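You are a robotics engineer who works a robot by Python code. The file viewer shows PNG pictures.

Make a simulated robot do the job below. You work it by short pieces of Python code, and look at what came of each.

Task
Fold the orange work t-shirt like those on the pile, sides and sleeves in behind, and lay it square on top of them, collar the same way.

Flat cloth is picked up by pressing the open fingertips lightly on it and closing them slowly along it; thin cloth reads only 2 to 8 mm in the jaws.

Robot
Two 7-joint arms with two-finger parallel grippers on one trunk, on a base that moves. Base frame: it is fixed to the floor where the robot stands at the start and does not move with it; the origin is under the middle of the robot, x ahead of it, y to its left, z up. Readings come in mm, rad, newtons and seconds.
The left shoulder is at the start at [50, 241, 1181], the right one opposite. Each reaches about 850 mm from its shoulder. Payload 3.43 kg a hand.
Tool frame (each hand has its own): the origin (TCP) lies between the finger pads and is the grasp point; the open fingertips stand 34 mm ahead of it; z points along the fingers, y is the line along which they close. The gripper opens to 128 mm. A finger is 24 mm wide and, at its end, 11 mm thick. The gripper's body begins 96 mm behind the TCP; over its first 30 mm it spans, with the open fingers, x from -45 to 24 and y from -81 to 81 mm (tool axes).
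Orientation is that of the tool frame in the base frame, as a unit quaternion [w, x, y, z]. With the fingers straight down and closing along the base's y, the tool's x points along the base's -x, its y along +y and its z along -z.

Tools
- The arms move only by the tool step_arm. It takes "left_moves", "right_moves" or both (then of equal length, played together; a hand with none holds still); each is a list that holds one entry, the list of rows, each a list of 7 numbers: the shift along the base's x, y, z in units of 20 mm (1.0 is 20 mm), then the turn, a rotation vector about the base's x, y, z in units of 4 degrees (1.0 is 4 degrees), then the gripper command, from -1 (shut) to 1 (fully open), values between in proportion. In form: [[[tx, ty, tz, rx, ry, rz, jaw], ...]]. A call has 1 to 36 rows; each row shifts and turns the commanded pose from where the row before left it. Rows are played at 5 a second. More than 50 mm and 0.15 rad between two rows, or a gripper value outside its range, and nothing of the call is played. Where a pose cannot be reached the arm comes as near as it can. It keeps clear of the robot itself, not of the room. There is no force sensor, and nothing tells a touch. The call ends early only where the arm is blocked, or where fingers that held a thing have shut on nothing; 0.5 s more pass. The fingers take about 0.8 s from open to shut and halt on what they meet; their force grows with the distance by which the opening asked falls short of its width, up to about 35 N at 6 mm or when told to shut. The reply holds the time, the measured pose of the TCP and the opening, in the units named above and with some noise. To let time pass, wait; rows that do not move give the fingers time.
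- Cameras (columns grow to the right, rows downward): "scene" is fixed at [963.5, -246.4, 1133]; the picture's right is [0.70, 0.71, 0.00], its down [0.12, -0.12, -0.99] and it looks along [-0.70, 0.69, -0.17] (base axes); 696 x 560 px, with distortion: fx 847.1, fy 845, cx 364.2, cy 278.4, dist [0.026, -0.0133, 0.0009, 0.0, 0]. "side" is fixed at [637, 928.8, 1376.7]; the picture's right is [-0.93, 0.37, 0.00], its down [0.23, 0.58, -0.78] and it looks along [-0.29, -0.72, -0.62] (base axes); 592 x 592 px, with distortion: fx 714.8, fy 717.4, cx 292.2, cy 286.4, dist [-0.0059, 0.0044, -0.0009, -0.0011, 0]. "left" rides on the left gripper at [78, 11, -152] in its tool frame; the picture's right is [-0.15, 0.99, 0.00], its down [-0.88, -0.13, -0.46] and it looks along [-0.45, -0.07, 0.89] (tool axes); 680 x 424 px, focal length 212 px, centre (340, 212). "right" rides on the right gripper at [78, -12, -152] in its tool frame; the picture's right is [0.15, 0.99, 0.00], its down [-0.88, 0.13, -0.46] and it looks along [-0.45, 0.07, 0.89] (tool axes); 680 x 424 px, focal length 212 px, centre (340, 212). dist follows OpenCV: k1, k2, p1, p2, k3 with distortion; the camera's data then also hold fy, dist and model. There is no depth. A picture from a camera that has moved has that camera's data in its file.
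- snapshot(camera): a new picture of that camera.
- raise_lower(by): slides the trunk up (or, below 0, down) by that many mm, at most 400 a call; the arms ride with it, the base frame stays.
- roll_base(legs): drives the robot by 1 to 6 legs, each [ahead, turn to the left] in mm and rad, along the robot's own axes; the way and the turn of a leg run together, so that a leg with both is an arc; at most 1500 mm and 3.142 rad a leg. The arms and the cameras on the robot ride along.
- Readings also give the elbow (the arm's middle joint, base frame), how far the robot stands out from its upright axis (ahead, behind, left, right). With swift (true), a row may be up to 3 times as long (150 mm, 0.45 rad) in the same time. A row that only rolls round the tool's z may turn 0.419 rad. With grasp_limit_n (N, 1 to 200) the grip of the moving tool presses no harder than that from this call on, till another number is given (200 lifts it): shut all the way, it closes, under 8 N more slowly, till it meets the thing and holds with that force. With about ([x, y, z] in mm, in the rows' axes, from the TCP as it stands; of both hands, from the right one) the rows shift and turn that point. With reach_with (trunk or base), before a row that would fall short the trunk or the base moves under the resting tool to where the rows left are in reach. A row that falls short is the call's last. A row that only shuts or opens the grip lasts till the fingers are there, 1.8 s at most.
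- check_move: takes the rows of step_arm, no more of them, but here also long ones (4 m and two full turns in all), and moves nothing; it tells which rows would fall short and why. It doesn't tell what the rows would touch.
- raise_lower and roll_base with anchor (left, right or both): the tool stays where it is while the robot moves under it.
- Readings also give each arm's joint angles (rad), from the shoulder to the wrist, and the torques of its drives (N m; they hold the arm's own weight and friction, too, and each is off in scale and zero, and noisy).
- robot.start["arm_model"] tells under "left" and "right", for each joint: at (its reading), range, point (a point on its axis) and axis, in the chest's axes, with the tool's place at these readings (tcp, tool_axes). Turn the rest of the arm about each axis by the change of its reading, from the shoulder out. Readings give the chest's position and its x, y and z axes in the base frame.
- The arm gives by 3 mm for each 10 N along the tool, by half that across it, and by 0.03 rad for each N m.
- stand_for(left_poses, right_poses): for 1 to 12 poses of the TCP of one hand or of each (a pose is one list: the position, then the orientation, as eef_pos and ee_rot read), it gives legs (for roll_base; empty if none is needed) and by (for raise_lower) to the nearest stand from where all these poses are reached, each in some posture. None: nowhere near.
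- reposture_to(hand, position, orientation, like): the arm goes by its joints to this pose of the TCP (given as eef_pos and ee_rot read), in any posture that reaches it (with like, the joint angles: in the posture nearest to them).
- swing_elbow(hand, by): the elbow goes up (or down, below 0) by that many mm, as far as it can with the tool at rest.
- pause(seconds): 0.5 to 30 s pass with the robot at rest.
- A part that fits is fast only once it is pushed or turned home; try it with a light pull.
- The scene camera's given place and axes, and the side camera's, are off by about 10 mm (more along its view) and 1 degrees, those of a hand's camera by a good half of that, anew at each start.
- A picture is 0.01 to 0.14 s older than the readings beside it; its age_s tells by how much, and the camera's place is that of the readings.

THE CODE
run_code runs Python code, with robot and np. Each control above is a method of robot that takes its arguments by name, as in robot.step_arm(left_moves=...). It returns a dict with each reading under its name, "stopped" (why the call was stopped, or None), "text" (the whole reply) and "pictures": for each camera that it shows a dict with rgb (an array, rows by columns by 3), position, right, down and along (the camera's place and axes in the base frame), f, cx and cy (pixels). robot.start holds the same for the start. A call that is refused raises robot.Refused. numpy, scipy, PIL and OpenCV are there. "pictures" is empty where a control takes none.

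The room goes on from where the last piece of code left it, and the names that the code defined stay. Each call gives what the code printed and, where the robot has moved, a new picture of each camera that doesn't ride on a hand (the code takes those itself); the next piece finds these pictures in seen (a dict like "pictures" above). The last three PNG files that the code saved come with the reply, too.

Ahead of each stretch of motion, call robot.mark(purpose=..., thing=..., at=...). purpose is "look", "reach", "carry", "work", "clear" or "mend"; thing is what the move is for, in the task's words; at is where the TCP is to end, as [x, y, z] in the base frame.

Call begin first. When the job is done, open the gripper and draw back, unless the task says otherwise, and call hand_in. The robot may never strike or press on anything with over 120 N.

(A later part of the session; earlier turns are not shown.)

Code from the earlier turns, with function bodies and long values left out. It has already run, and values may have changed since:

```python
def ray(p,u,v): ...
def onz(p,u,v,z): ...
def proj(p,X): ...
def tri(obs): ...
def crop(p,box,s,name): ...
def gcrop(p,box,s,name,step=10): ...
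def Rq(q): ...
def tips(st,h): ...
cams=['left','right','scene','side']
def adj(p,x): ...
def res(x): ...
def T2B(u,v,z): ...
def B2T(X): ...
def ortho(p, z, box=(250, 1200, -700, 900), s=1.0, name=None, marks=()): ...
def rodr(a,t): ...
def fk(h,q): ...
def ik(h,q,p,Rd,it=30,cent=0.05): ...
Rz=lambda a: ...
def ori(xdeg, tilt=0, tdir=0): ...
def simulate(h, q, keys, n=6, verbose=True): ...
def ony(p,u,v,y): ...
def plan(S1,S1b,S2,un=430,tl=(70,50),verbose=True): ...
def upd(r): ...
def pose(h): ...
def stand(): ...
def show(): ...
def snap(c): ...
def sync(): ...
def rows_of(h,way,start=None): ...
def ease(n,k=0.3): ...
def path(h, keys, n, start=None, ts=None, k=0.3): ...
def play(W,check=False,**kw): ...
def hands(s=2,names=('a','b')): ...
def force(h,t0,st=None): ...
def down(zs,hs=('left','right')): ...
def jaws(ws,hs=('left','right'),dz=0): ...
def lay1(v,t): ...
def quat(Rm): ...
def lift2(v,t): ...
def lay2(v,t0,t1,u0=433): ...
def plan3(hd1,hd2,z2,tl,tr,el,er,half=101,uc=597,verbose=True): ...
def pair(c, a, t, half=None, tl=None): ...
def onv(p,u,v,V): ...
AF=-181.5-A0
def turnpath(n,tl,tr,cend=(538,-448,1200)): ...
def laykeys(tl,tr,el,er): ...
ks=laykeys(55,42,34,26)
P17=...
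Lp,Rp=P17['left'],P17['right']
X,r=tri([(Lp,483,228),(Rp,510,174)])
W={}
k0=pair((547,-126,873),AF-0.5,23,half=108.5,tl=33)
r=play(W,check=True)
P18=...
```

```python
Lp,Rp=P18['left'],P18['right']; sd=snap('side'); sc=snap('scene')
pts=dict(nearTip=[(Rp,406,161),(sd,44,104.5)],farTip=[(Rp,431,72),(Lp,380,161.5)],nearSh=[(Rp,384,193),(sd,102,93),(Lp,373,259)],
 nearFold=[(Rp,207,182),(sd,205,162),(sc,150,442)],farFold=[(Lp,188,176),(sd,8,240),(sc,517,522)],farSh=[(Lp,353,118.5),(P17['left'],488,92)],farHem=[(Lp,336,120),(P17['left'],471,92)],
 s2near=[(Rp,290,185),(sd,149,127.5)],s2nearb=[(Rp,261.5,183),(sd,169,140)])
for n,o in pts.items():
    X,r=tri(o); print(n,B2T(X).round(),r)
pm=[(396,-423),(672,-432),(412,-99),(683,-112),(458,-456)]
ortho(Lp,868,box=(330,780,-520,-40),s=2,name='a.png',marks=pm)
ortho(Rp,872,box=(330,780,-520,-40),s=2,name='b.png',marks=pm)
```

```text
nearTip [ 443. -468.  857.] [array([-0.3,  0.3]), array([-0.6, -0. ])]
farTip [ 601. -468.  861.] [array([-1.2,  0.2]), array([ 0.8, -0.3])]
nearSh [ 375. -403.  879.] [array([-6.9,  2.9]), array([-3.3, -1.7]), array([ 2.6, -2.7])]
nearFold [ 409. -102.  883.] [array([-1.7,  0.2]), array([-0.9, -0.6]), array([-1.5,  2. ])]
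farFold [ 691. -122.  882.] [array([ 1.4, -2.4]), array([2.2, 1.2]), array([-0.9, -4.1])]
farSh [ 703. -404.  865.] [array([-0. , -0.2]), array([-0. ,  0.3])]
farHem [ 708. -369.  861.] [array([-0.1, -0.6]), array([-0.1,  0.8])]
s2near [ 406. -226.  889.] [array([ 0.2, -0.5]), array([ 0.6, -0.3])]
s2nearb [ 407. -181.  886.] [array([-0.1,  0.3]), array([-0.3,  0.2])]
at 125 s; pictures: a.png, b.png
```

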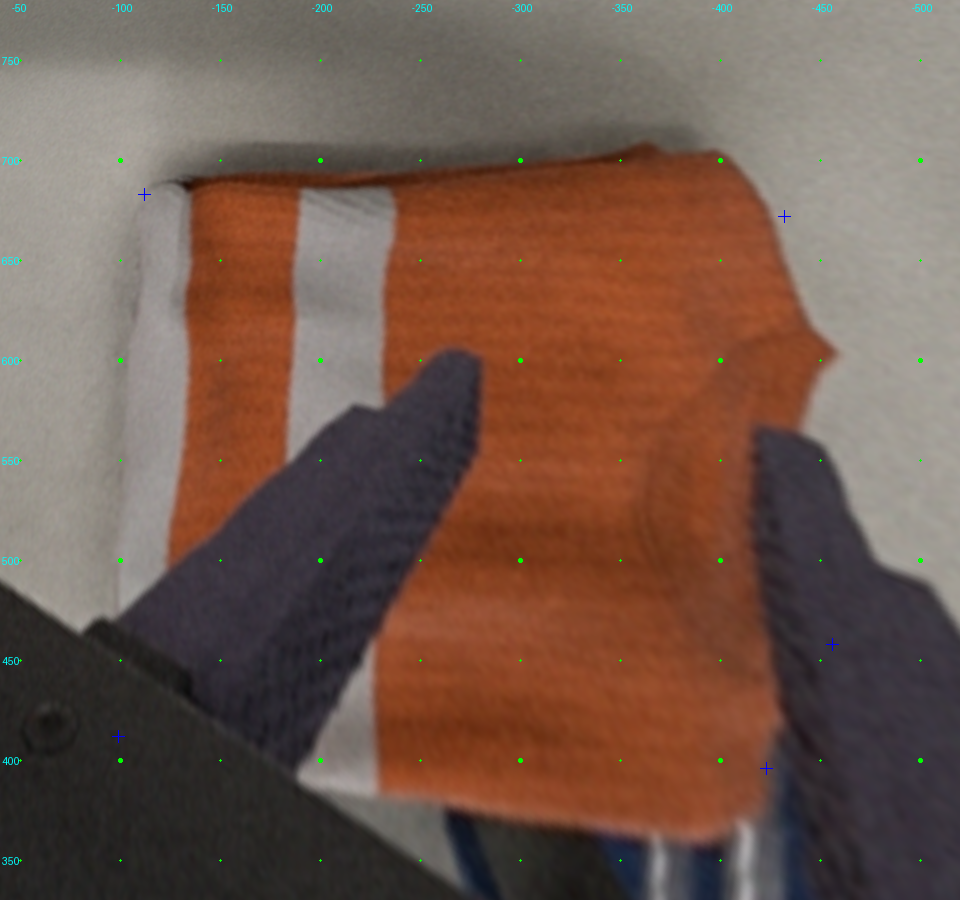

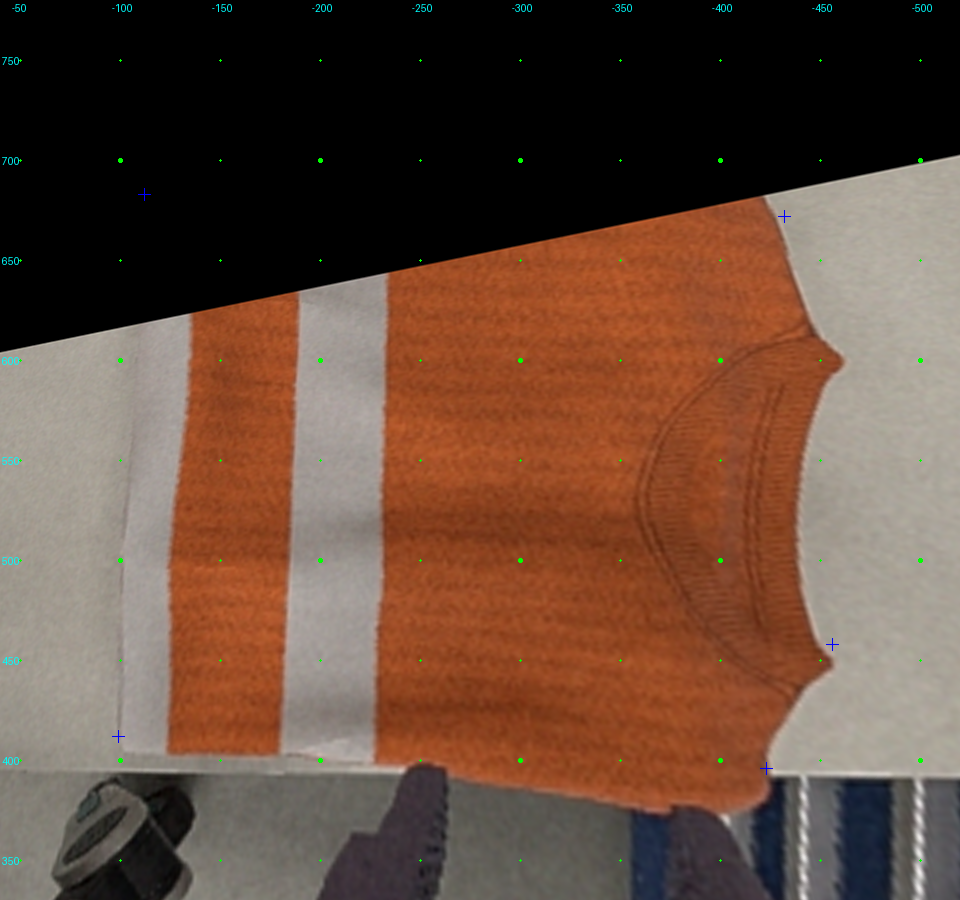

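```python
def pad(lean,out):  # closing along v; fingers lean toward -v, and their tips toward +u by out
    return rodr([0,-1,0],np.radians(out))@Rz(-182)@ori(180,lean,90)
RL,RR=pad(30,7),pad(14,-5); print(RL[:,2],RR[:,2])
robot.mark(purpose='work',thing='folded orange t-shirt: square its sides with the pile',at=T2B(690,-335,872).round().tolist())
W={'left':path('left',[((728,-335,925),RL,24),((736,-352,844),RL,20)],14,ts=[0.66,1]),
   'right':path('right',[((356,-352,930),RR,24),((349,-366,857),RR,20)],14,ts=[0.66,1])}
W2={'left':W['left']+path('left',[((692,-352,845),RL,20)],8,start=W['left'][-1]),'right':W['right']+path('right',[((387,-366,858),RR,20)],8,start=W['right'][-1])}
r=play(W2,check=True)
if 'every row is in reach' in r['text']:
    play(W); P19=hands()
```

```text
[ 0.08822227 -0.49969541 -0.86169677] [-0.09297767 -0.24177452 -0.96586761]
left_moves 22 max step 27.1 max turn 0.021
right_moves 22 max step 28.4 max turn 0.015
every row is in reach
left_moves 14 max step 27.1 max turn 0.021
right_moves 14 max step 28.4 max turn 0.015
t 128.4 stopped None stand [ 141.1  165.2  -54.1 1181.4]
left tip [ 734.7 -352.   844. ] z [ 0.09 -0.5  -0.86] x [ 0.99 -0.03  0.12] w 20.6 q [1.43, 0.21, -1.73, 0.47, 1.81, -0.85, -2.08] tq [20.19, 0.35, 3.34, -0.37, -0.01, 0.64, 0.07] elb [ 585.   49. 1136.]
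right tip [ 348.8 -365.8  856.8] z [-0.1  -0.24 -0.97] x [ 1.   -0.03 -0.09] w 20.6 q [1.57, 0.36, -1.78, 1.4, -1.77, 1.49, 0.15] tq [13.9, -1.74, 4.86, -0.28, -0.43, 0.1, 0.02] elb [  80. -308. 1177.]
left meas-cmd [-1.3 -0.  -0. ]
right meas-cmd [-0.2  0.2 -0.2]
at 128 s; pictures: scene, side, a.png, b.png
```

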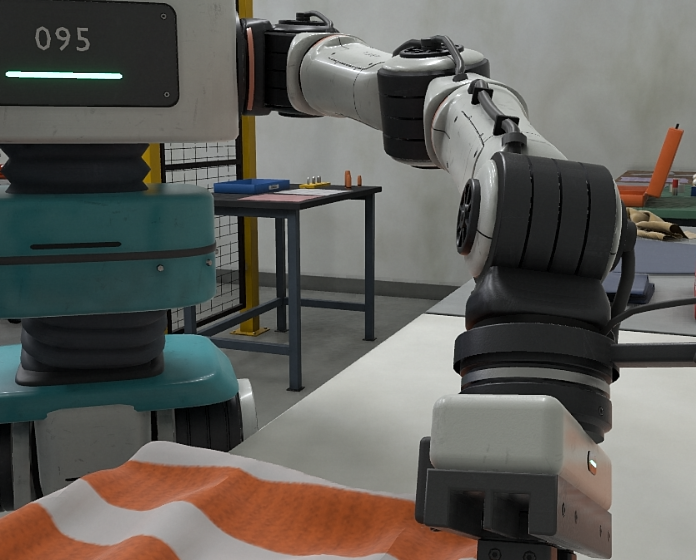

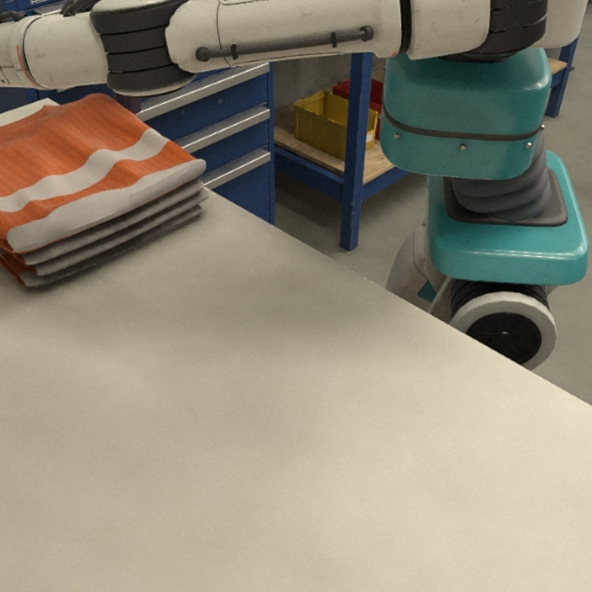

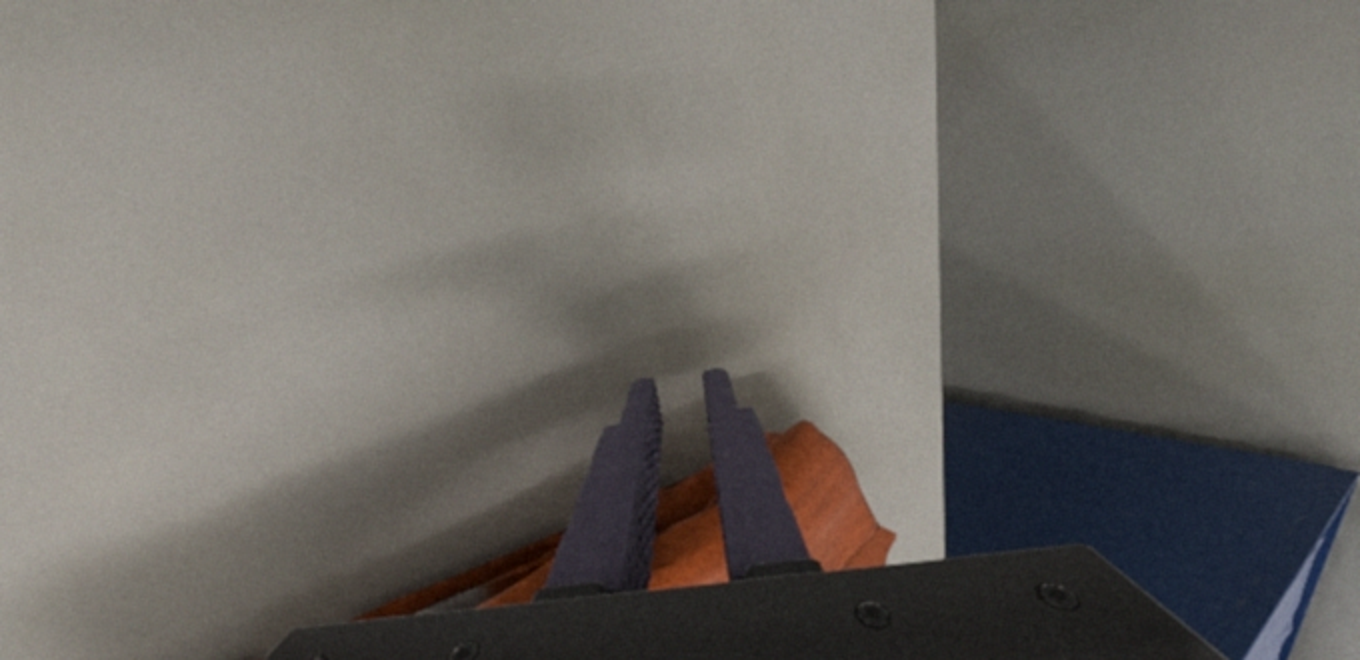

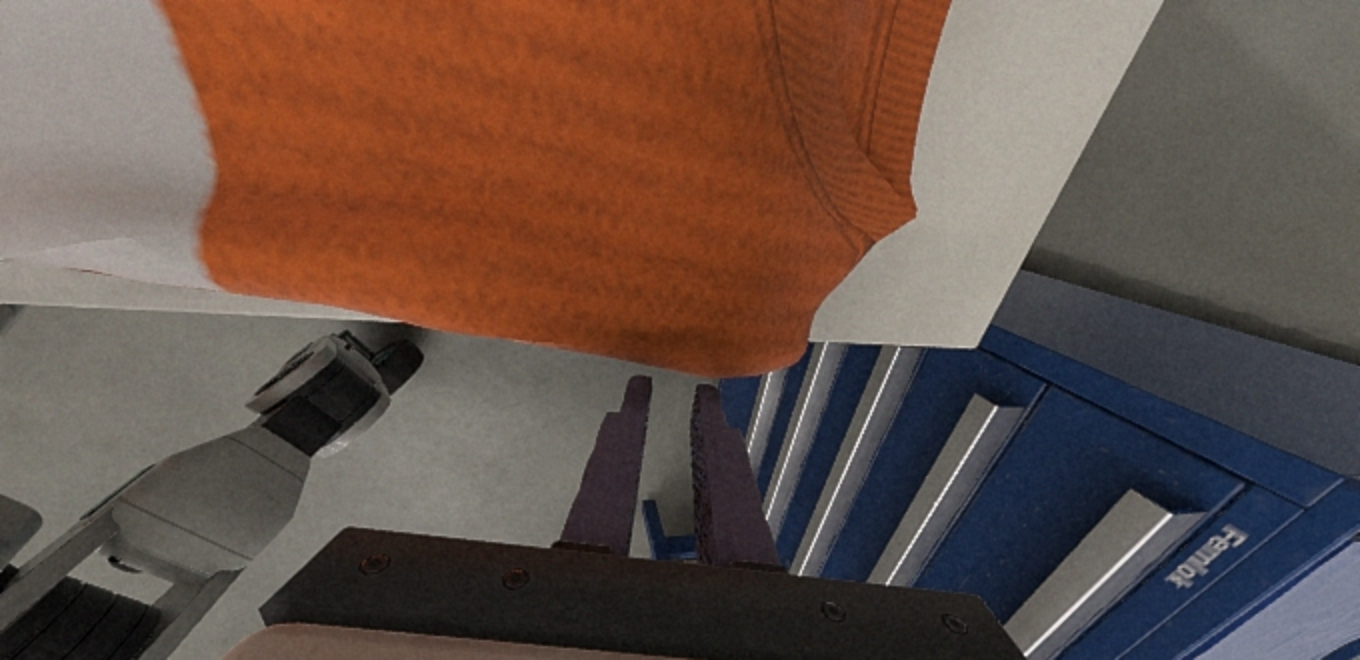

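```python
W={'left':path('left',[((704,-352,845),RL,20),((692,-352,850),RL,20)],10),'right':path('right',[((378,-366,858),RR,20),((387,-366,860),RR,20)],10)}
play(W); P20=hands()
gcrop(snap('side'),(0,60,260,310),5,'c.png',step=20)
```

```text
left_moves 10 max step 5.9 max turn 0.0
right_moves 10 max step 5.0 max turn 0.0
t 130.9 stopped None stand [ 141.1  165.2  -54.1 1182. ]
left tip [ 693.1 -351.1  849.9] z [ 0.09 -0.5  -0.86] x [ 0.99 -0.03  0.12] w 20.6 q [1.51, 0.3, -1.87, 0.79, 1.73, -0.78, -1.77] tq [18.39, -2.25, 5.92, -0.3, 0.49, 0.52, 0.02] elb [ 606.   67. 1158.]
right tip [ 386.1 -366.3  860.1] z [-0.1  -0.24 -0.97] x [ 1.   -0.03 -0.09] w 19.5 q [1.56, 0.23, -1.76, 1.22, -1.75, 1.5, 0.09] tq [14.79, -3.16, 4.46, 0.0, -0.26, -0.27, 0.04] elb [ 116. -294. 1175.]
left meas-cmd [ 1.1  0.9 -0.1]
right meas-cmd [-0.9 -0.3  0.1]
at 133 s; pictures: scene, side, a.png, b.png, c.png
```

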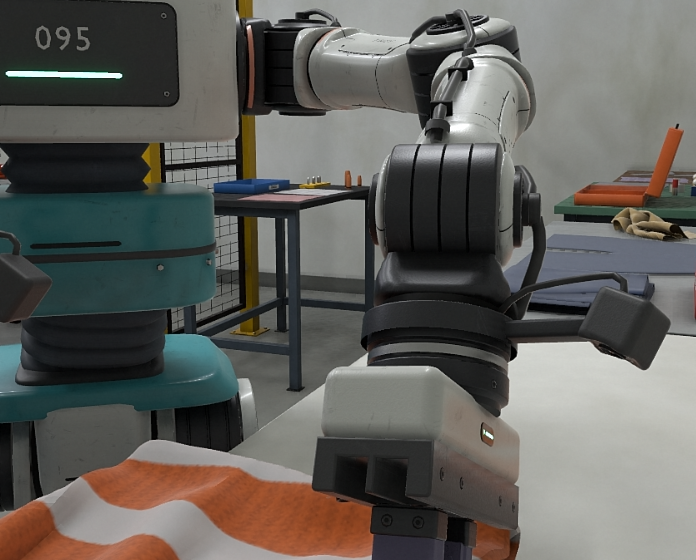

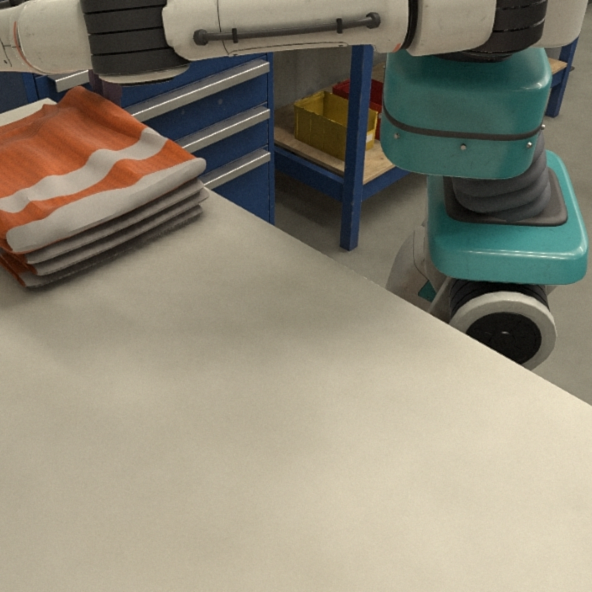

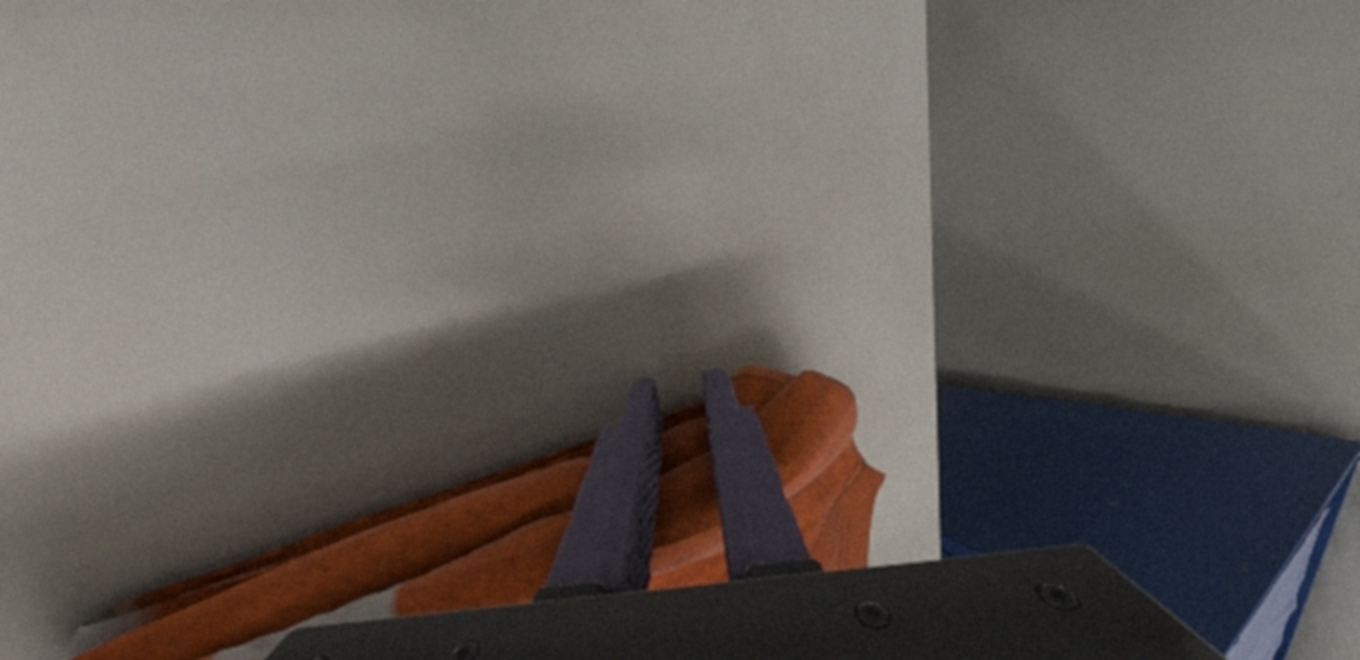

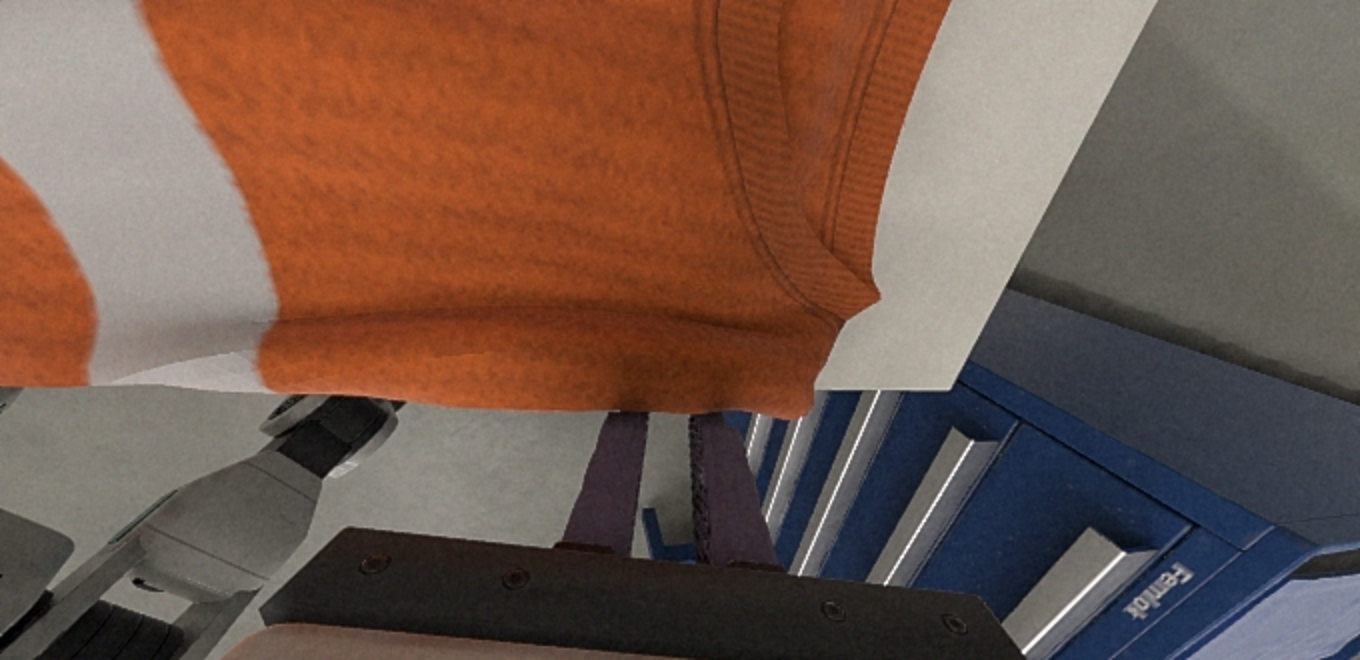

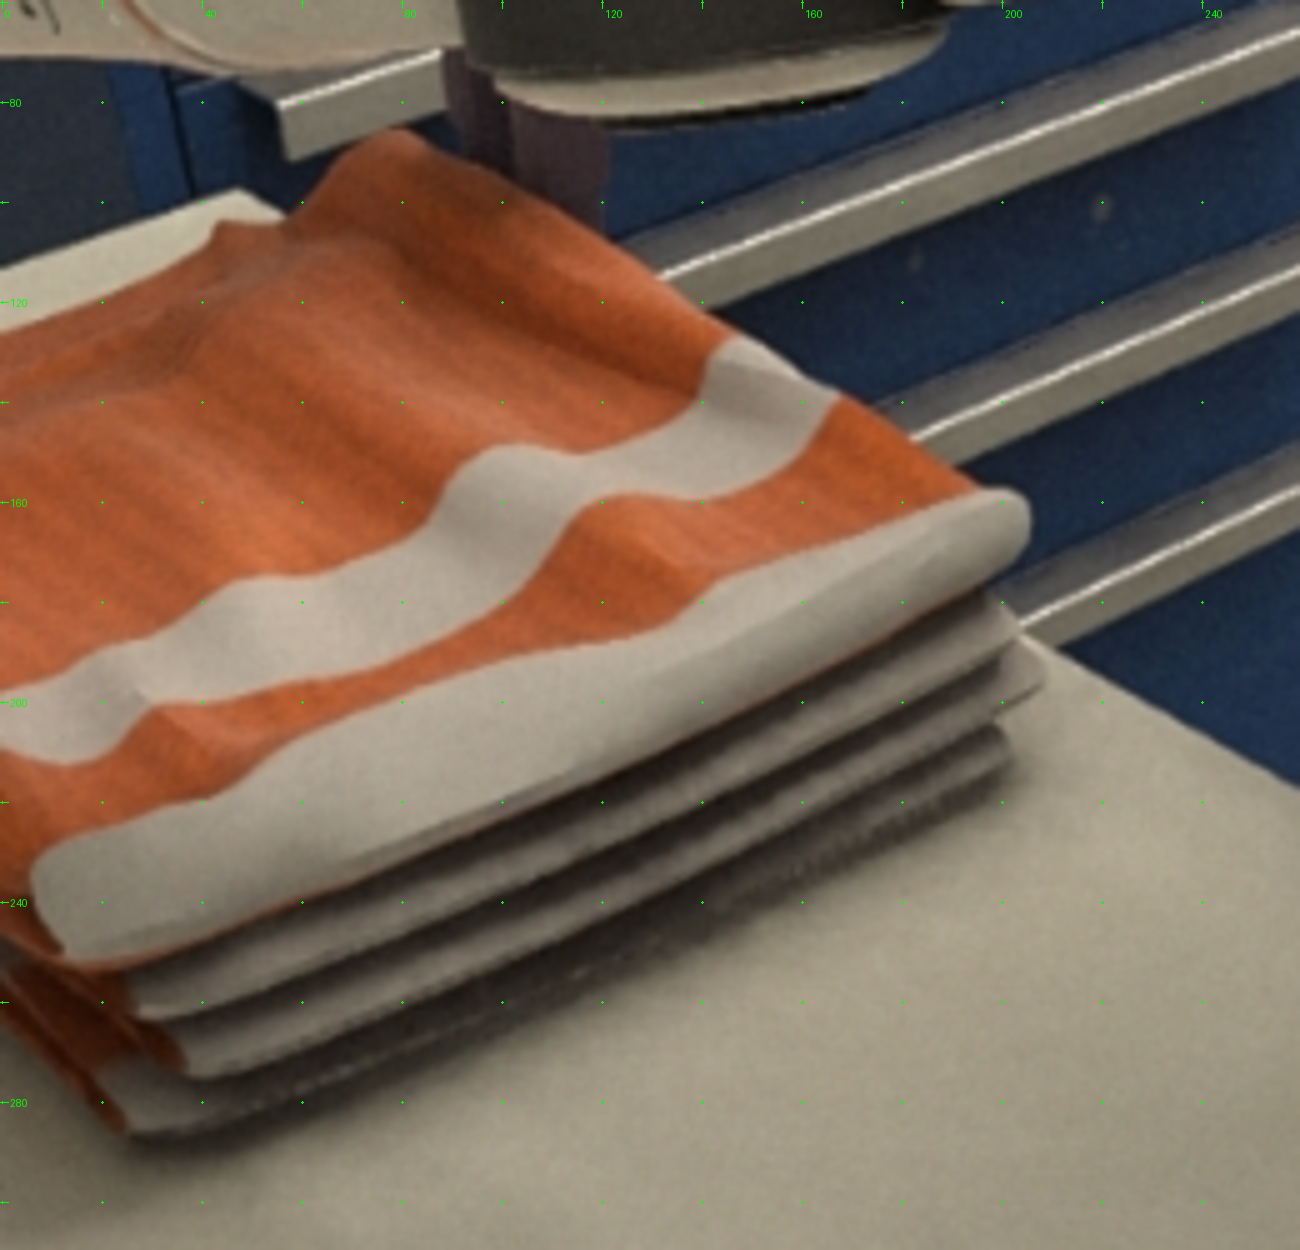

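```python
robot.mark(purpose='clear',thing='folded orange t-shirt: hands clear of the pile',at=T2B(660,-220,1090).round().tolist())
W={'left':path('left',[((716,-346,868),RL,20),((718,-315,950),RL,50),((660,-235,1065),pad(30,0),128)],16,ts=[0.2,0.52,1]),
   'right':path('right',[((364,-364,878),RR,20),((362,-340,960),RR,50),((440,-270,1075),pad(14,0),128)],16,ts=[0.2,0.52,1])}
r=play(W,check=True)
if 'every row is in reach' in r['text']:
    play(W); P21={c:snap(c) for c in cams}
    ortho(P21['left'],872,box=(330,780,-520,-40),s=2,name='a.png',marks=pm)
    ortho(P21['right'],878,box=(330,780,-520,-40),s=2,name='b.png',marks=pm)
    gcrop(P21['side'],(0,60,260,310),5,'c.png',step=20)
```

```text
left_moves 16 max step 26.3 max turn 0.021
right_moves 16 max step 27.5 max turn 0.015
every row is in reach
left_moves 16 max step 26.3 max turn 0.021
right_moves 16 max step 27.5 max turn 0.015
t 136.6 stopped None stand [ 141.1  165.2  -54.1 1182. ]
left tip [ 659.8 -234.7 1065.3] z [-0.02 -0.5  -0.87] x [ 1.   -0.03 -0.  ] w 125.4 q [1.95, 0.74, -1.78, 1.43, 1.83, -1.14, -1.56] tq [14.59, -2.26, 7.17, -1.73, 0.08, 0.5, -0.02] elb [ 660.  199. 1267.]
right tip [ 440.1 -269.4 1074.6] z [-0.01 -0.24 -0.97] x [ 1.   -0.04 -0.  ] w 125.6 q [1.9, 0.06, -1.54, 1.21, -1.52, 1.8, 0.22] tq [13.89, 0.81, 4.53, -1.32, -0.42, 0.06, 0.01] elb [ 152. -253. 1282.]
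left meas-cmd [-0.2  0.3  0.3]
right meas-cmd [ 0.1  0.6 -0.4]
at 137 s; pictures: scene, side, a.png, b.png, c.png
```

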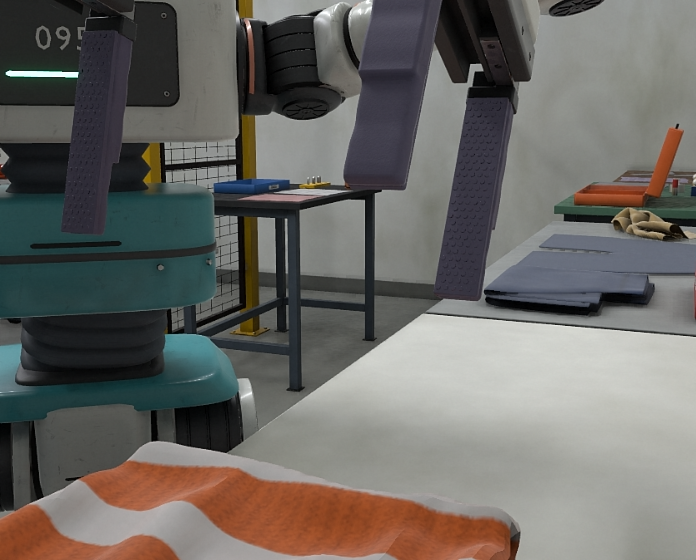

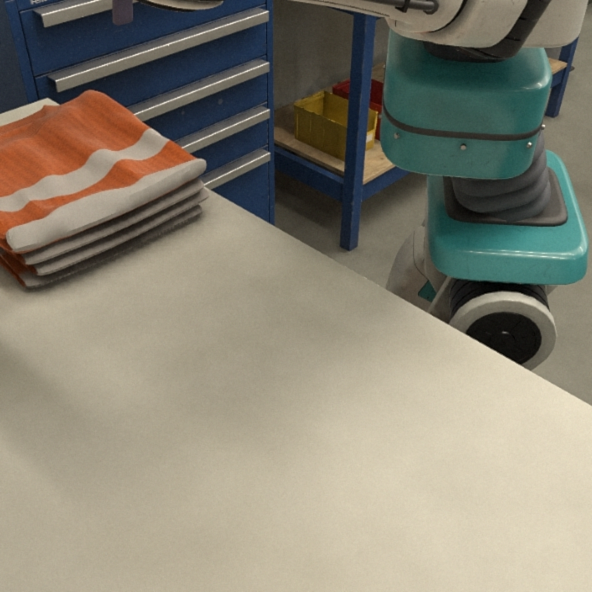

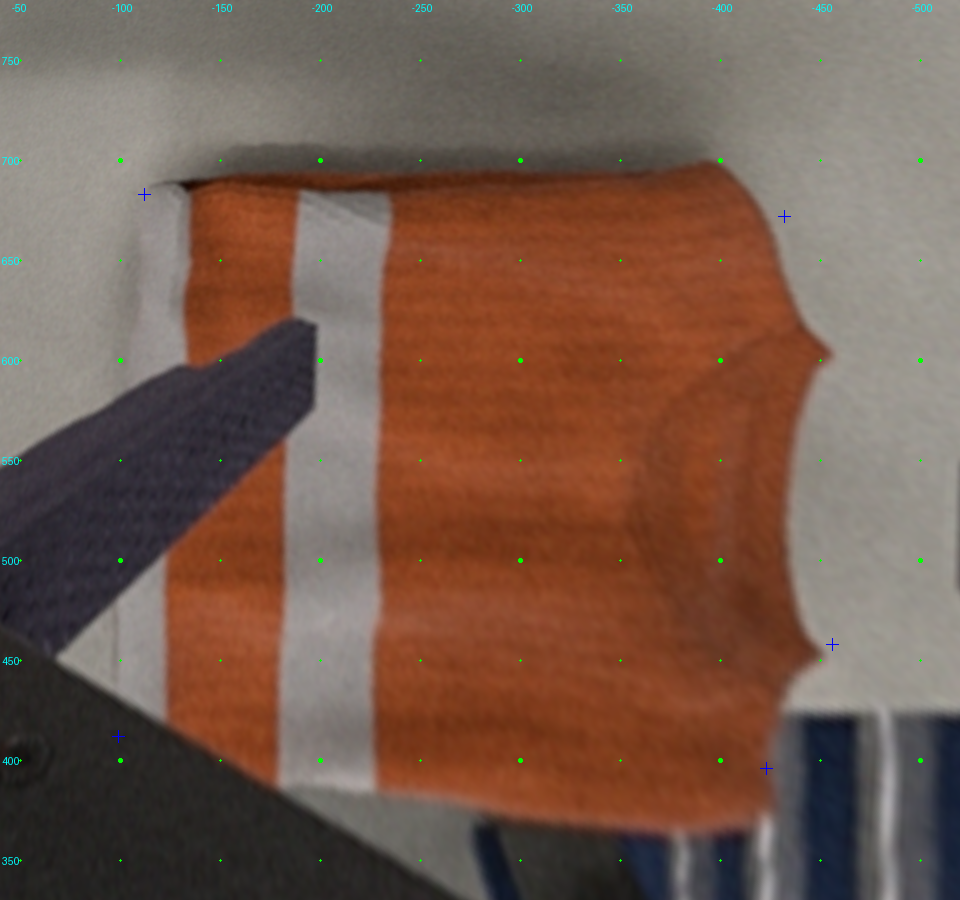

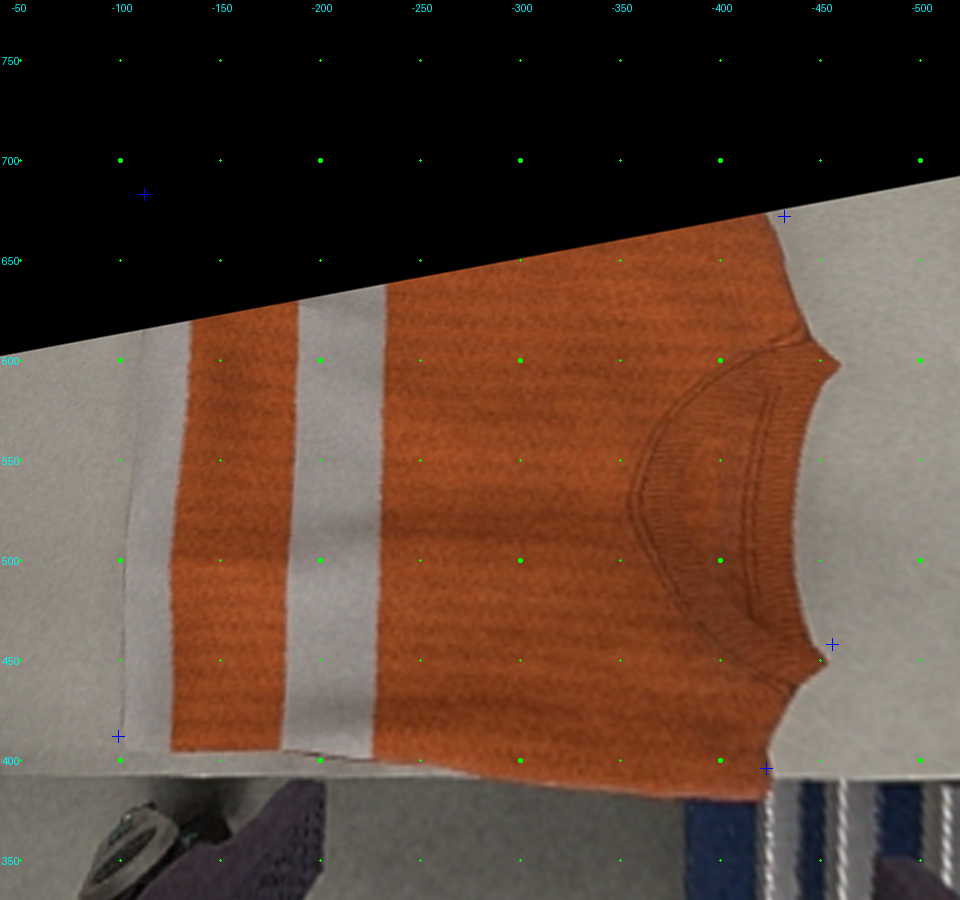

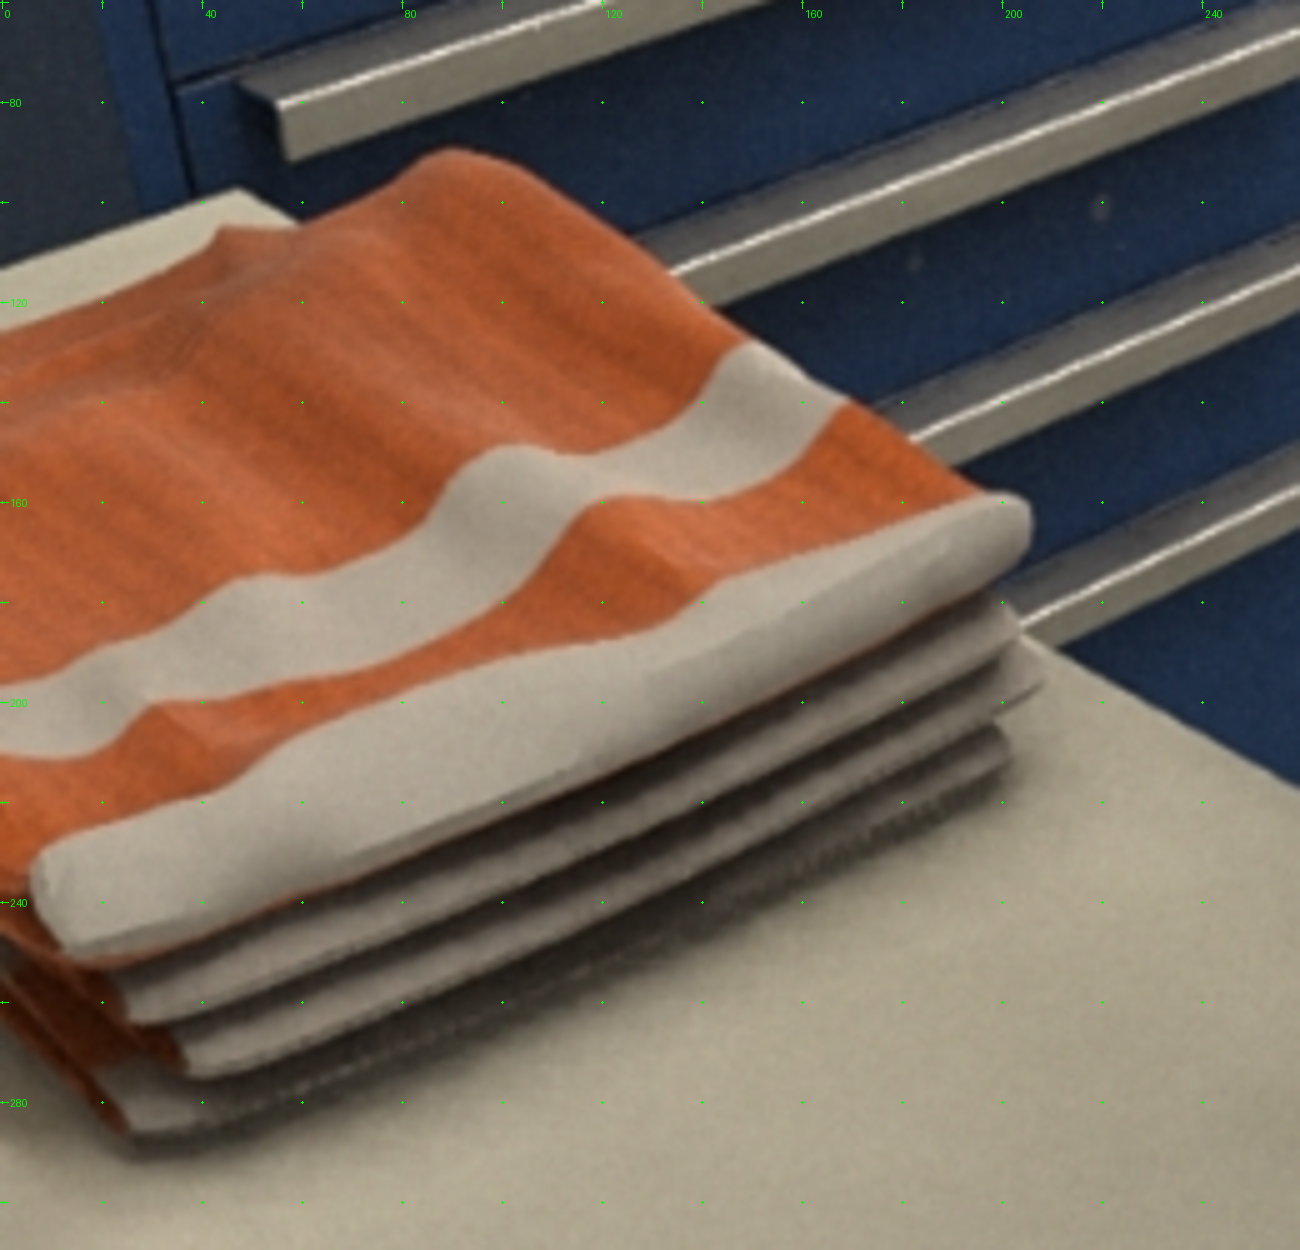

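Request:
hand_in()

```text
Handed in.
```

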